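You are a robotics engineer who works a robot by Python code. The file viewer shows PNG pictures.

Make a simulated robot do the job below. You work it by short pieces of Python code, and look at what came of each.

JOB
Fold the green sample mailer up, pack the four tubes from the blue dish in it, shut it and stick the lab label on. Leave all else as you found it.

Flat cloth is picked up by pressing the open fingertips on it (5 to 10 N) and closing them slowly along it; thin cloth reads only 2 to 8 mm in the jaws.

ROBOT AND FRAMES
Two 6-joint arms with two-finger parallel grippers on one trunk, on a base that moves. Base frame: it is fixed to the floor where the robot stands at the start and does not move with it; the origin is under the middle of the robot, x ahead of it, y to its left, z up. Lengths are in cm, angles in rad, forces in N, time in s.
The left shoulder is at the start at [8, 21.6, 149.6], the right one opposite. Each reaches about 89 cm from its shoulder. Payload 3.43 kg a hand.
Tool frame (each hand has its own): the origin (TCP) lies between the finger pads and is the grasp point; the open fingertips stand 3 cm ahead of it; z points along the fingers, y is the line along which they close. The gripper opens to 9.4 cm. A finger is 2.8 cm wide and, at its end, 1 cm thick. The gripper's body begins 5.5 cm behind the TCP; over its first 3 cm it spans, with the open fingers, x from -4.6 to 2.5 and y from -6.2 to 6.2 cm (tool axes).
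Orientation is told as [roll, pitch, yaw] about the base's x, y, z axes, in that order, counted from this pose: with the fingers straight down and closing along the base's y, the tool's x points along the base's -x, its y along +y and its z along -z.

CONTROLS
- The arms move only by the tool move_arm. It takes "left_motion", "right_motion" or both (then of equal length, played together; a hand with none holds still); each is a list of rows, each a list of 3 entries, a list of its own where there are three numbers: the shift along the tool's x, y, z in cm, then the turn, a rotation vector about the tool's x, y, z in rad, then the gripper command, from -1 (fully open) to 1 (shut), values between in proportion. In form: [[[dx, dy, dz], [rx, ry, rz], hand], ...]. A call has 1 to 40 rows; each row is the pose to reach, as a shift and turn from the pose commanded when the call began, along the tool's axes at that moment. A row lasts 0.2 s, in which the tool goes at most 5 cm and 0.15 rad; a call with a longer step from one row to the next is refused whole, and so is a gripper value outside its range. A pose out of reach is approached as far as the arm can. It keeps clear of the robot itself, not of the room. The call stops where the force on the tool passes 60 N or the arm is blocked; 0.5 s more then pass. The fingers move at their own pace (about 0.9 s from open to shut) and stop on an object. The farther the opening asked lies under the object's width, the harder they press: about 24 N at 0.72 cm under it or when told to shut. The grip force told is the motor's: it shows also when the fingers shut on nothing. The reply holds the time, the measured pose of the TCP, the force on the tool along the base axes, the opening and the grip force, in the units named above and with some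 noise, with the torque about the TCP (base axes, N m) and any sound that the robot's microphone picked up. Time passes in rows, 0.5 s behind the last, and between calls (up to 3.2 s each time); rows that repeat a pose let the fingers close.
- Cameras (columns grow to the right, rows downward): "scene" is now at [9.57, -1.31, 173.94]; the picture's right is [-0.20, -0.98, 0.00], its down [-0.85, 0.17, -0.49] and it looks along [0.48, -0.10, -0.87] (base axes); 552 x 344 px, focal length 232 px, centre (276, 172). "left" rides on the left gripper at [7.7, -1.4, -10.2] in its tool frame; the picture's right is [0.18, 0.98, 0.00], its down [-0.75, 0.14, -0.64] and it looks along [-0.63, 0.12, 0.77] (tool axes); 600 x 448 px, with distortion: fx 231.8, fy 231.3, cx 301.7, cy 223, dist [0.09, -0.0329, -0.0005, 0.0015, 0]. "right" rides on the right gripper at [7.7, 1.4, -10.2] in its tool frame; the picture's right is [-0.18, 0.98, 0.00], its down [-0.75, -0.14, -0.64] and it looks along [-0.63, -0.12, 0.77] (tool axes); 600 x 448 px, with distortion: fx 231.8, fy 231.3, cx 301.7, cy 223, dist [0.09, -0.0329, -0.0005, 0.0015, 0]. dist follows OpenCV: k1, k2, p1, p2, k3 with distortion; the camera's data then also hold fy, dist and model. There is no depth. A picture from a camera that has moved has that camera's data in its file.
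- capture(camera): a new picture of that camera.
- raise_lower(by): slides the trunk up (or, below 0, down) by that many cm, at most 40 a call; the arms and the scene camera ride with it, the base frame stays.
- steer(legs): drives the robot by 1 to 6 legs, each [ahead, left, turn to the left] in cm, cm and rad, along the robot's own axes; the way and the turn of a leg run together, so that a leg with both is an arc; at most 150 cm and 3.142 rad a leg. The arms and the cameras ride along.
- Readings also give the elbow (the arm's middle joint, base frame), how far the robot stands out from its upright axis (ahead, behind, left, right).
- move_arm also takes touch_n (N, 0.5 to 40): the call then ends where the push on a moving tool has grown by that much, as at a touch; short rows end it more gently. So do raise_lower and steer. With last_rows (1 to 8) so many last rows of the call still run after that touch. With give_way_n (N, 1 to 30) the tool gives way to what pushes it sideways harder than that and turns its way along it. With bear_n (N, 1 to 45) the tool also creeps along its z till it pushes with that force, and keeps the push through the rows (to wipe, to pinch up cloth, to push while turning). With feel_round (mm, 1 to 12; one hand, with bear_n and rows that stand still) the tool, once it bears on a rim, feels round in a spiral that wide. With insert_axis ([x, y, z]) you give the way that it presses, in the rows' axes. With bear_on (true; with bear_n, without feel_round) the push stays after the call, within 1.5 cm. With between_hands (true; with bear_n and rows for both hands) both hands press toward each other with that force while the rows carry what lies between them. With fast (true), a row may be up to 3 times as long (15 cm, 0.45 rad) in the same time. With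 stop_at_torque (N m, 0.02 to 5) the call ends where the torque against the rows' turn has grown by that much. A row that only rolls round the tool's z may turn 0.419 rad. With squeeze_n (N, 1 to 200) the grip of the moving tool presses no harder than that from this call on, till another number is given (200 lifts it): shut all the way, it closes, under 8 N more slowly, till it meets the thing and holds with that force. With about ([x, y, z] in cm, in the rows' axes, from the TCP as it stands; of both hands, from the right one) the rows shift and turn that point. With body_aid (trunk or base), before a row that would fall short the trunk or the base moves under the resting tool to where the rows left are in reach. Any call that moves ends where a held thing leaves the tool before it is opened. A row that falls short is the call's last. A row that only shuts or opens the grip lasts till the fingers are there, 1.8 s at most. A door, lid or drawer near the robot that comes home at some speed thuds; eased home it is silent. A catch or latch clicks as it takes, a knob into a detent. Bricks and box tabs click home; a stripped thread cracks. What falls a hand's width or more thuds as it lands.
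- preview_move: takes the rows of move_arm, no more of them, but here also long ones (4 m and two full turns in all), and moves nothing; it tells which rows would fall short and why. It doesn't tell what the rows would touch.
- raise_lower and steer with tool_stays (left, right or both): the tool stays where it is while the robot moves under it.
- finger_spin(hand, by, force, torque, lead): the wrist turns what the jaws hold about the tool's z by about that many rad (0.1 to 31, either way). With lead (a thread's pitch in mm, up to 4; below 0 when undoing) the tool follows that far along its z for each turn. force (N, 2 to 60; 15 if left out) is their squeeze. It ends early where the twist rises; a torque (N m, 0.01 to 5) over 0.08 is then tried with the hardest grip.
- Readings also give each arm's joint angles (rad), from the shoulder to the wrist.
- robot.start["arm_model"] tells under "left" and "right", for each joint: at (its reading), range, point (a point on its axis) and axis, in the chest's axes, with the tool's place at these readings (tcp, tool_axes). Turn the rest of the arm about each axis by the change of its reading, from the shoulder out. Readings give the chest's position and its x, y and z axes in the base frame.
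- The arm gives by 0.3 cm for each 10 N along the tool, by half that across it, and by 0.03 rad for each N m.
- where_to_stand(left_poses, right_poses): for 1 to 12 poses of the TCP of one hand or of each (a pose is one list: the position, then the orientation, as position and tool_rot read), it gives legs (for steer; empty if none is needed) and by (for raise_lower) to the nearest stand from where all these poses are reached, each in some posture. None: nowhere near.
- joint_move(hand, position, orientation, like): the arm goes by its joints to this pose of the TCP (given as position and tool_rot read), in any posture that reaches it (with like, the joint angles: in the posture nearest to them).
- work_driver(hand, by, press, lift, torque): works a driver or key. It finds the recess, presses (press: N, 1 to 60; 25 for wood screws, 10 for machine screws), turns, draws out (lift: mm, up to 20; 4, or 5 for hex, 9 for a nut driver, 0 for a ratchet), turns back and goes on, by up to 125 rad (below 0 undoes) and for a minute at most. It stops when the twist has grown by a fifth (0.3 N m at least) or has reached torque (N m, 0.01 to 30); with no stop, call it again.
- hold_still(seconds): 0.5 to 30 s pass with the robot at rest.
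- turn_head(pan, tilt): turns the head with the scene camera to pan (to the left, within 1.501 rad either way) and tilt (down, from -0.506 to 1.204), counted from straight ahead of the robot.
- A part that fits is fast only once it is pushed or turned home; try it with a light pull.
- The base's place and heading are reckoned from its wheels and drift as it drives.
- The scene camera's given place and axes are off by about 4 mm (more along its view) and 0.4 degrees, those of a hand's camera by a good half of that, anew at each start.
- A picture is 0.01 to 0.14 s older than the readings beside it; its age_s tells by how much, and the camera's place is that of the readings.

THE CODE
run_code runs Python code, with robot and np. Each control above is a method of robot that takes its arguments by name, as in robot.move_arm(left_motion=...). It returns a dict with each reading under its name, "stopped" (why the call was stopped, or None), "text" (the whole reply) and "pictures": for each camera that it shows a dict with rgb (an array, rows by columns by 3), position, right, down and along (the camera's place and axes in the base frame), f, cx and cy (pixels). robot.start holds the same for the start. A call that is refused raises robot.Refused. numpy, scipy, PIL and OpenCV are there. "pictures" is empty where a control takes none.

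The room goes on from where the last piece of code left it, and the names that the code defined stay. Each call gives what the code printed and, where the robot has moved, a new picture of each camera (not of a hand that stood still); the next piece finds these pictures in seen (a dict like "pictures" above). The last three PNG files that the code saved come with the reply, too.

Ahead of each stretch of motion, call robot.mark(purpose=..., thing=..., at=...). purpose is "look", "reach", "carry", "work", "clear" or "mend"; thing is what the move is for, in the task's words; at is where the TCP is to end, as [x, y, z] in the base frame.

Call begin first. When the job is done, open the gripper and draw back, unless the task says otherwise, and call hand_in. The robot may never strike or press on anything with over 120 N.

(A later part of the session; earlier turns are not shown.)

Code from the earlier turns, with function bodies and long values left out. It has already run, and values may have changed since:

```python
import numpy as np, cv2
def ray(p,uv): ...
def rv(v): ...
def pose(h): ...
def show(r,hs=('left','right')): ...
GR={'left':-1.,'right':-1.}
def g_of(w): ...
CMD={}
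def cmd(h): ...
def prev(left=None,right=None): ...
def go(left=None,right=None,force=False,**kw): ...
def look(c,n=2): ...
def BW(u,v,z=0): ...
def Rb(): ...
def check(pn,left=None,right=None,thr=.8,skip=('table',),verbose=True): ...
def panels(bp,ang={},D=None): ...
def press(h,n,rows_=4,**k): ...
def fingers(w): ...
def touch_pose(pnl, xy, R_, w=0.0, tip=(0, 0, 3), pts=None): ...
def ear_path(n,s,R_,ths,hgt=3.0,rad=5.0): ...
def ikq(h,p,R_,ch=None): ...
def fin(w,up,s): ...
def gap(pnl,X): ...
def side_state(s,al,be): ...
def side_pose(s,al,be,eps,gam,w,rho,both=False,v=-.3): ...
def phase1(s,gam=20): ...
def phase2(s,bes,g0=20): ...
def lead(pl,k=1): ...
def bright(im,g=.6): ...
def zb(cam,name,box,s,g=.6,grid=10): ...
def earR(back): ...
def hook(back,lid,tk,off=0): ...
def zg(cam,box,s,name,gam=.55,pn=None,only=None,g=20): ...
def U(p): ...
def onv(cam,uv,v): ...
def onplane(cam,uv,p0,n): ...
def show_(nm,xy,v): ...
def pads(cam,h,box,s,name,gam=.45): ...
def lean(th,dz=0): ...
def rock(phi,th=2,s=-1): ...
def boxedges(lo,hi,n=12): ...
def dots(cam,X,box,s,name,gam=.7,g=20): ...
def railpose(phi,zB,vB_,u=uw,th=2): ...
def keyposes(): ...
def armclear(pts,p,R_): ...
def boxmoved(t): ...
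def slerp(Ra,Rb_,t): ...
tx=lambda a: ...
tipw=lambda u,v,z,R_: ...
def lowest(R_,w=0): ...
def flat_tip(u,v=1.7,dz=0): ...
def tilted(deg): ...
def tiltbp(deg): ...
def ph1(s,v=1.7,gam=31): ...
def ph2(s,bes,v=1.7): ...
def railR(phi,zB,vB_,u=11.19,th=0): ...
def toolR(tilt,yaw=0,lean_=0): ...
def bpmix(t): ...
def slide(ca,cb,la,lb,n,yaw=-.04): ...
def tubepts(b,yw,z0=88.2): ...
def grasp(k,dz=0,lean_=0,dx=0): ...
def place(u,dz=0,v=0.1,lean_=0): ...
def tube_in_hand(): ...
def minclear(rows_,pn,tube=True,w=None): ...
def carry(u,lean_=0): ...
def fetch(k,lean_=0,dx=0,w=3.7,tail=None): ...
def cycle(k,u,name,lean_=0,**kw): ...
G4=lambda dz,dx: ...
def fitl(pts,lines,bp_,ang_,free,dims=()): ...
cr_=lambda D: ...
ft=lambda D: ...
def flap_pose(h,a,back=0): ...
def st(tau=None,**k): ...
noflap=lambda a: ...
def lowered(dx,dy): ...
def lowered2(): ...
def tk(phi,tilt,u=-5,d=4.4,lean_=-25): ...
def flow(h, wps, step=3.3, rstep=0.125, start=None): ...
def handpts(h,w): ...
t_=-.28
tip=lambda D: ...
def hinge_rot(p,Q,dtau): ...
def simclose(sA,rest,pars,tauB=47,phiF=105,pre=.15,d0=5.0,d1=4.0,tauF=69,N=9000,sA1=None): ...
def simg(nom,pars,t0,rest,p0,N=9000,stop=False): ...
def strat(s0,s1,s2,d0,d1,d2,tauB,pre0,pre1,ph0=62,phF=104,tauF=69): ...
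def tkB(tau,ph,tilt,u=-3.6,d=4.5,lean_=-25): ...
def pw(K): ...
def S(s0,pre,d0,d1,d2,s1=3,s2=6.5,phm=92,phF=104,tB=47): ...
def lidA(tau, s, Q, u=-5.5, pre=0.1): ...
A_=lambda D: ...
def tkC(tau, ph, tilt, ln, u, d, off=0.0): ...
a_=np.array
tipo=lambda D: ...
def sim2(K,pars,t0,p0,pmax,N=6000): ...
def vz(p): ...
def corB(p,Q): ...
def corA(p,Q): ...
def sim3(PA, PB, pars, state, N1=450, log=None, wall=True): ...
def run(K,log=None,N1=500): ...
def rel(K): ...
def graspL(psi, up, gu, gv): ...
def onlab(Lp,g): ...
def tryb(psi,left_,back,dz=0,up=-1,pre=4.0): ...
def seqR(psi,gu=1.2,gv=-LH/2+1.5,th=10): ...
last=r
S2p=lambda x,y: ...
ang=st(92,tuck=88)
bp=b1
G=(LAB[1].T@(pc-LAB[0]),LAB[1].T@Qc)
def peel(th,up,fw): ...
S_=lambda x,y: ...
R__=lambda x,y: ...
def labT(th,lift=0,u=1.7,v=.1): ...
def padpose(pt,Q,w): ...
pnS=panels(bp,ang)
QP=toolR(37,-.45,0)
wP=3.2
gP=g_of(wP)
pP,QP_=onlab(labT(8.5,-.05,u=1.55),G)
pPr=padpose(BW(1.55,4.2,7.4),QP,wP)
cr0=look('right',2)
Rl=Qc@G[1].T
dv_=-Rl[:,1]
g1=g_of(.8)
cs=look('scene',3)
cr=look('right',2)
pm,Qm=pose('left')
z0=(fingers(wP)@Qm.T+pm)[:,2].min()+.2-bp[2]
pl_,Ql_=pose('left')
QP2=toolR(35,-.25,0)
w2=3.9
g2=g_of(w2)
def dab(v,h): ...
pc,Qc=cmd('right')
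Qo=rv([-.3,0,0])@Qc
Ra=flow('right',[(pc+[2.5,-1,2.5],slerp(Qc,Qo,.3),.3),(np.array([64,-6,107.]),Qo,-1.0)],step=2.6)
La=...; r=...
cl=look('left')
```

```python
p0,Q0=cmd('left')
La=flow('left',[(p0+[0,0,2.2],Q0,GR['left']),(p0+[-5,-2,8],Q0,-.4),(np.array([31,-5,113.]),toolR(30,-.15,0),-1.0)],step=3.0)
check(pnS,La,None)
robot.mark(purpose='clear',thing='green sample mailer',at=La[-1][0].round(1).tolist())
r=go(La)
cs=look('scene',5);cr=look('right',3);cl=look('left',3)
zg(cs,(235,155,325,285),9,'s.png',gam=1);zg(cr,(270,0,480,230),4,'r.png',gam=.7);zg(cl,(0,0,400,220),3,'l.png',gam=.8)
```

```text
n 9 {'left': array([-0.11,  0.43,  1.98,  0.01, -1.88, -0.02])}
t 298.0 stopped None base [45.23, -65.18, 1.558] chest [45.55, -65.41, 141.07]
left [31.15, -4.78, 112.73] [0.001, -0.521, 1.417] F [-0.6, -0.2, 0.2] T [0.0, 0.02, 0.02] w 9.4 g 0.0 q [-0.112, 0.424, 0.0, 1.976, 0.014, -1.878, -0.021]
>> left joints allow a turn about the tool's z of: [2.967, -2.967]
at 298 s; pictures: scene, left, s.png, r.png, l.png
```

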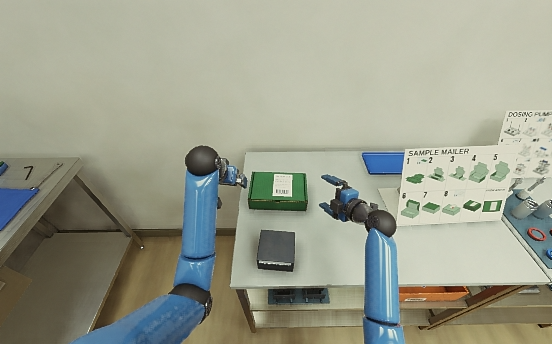

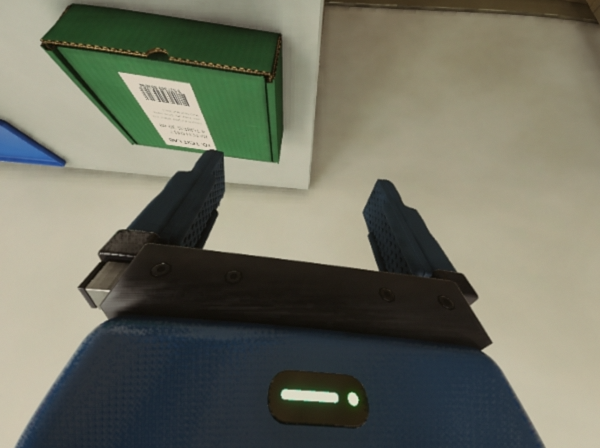

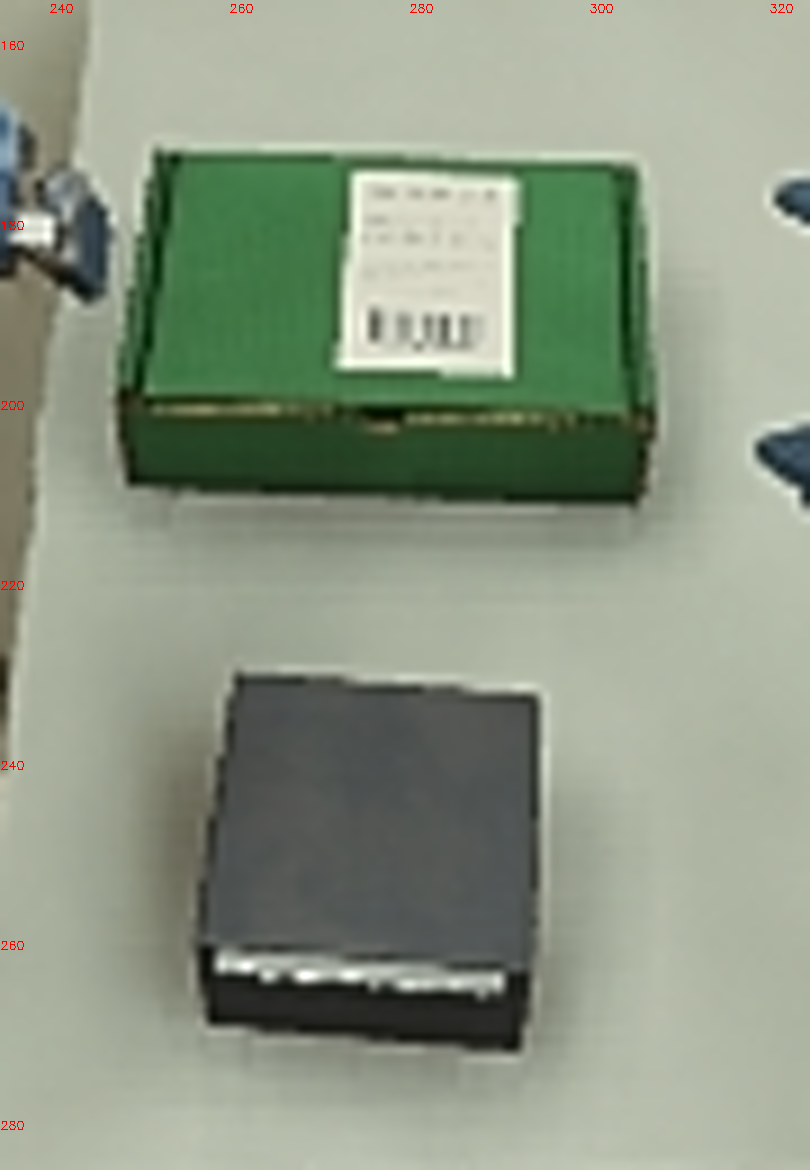

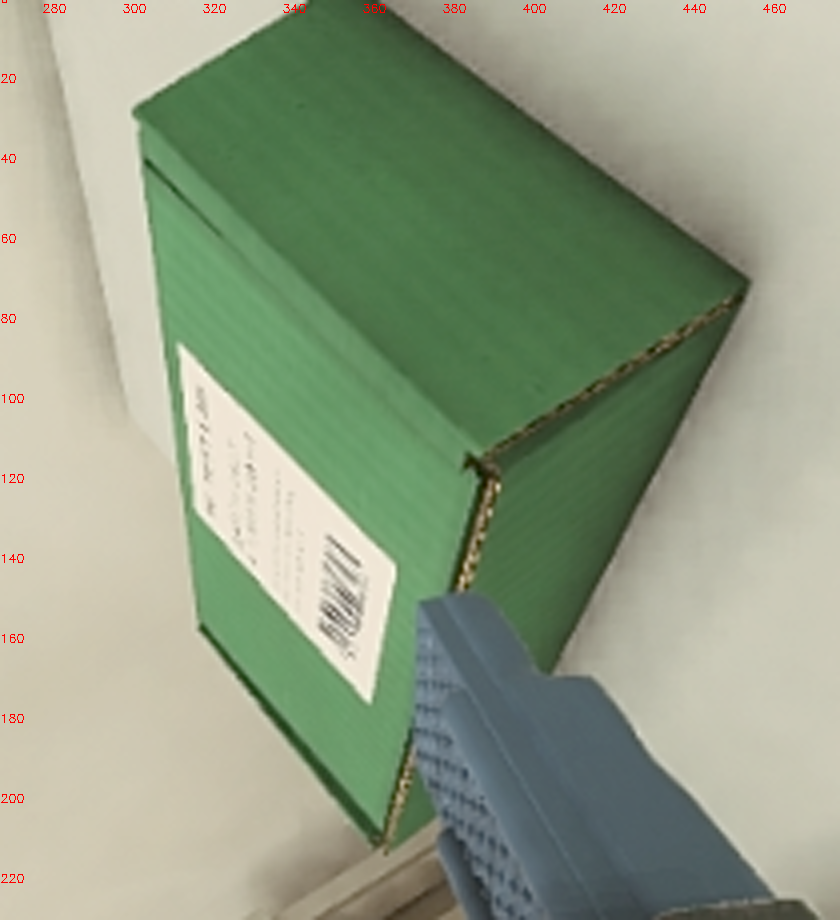

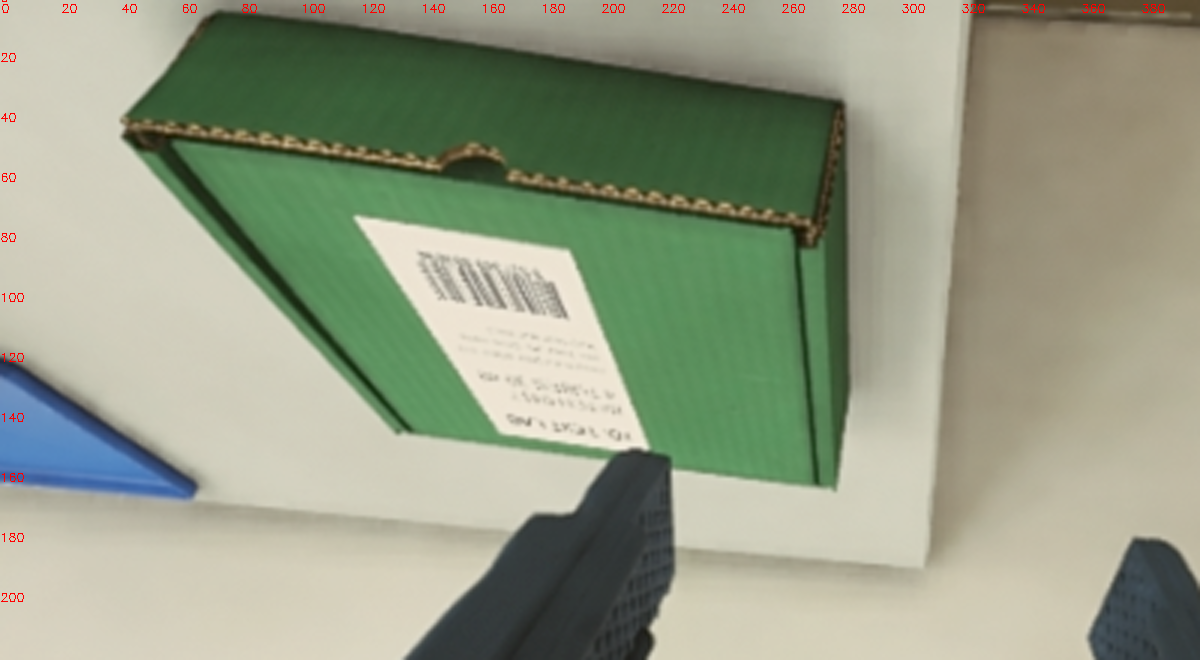

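```python
Lp_=lambda x,y:a_((x/3-.5,y/3-.5));Rp_=lambda x,y:a_((270+x/4-.5,y/4-.5))
pts=[(cl,'front',lambda D:(-A_(D),D['Hf'],t_),Lp_(122,120)),(cl,'front',lambda D:(A_(D),D['Hf'],t_),Lp_(815,216)),(cl,'front',lambda D:(-A_(D),0,t_),Lp_(218,12)),(cl,'front',lambda D:(A_(D),0,t_),Lp_(833,100)),
     (cl,'back',lambda D:(A_(D),D['Hb'],t_),Lp_(398,434)),(cl,'back',lambda D:(-A_(D),D['Hb'],t_),Lp_(835,490)),(cl,'lid',lambda D:(-D['l'],D['Ld'],t_),Lp_(793,232)),(cl,'lid',lambda D:(D['l'],D['Ld'],t_),Lp_(172,143))]
b1,a1,D1=fitl(pts,[],bp,ang,['x','y','yaw','lid','front']);print('lid angle',a1['lid']+a1['back']-90)
Rl,tl,_=panels(b1,a1)['lid']
for uv in(Lp_(353,215),Lp_(570,250),Lp_(497,432)):
    o,d=ray(cl,uv);n_=Rl[:,2];X=o+d*(((tl-.3*n_-o)@n_)/(d@n_));print(((X-tl)@Rl).round(1)[:2])
print(last['left_width'],last['right_width'])
```

```text
fit [47.696  8.667 88.22  -0.062  0.     0.   ] {'lid': 90.9, 'front': 85.6} {} res [-0.5 -0.2 -1.1  0.8  1.  -1.3  1.1 -0.9  2.   0.3 -1.9  0.1 -1.2  0.3
  0.7 -0.1]
lid angle 92.15273130207322
[ 5.6 12.7]
[-2.  12.6]
[5.8 1.4]
9.4 9.37
at 298 s; pictures: none, as the robot has not moved
```

Request:
hand_in()

```text
Handed in.
```

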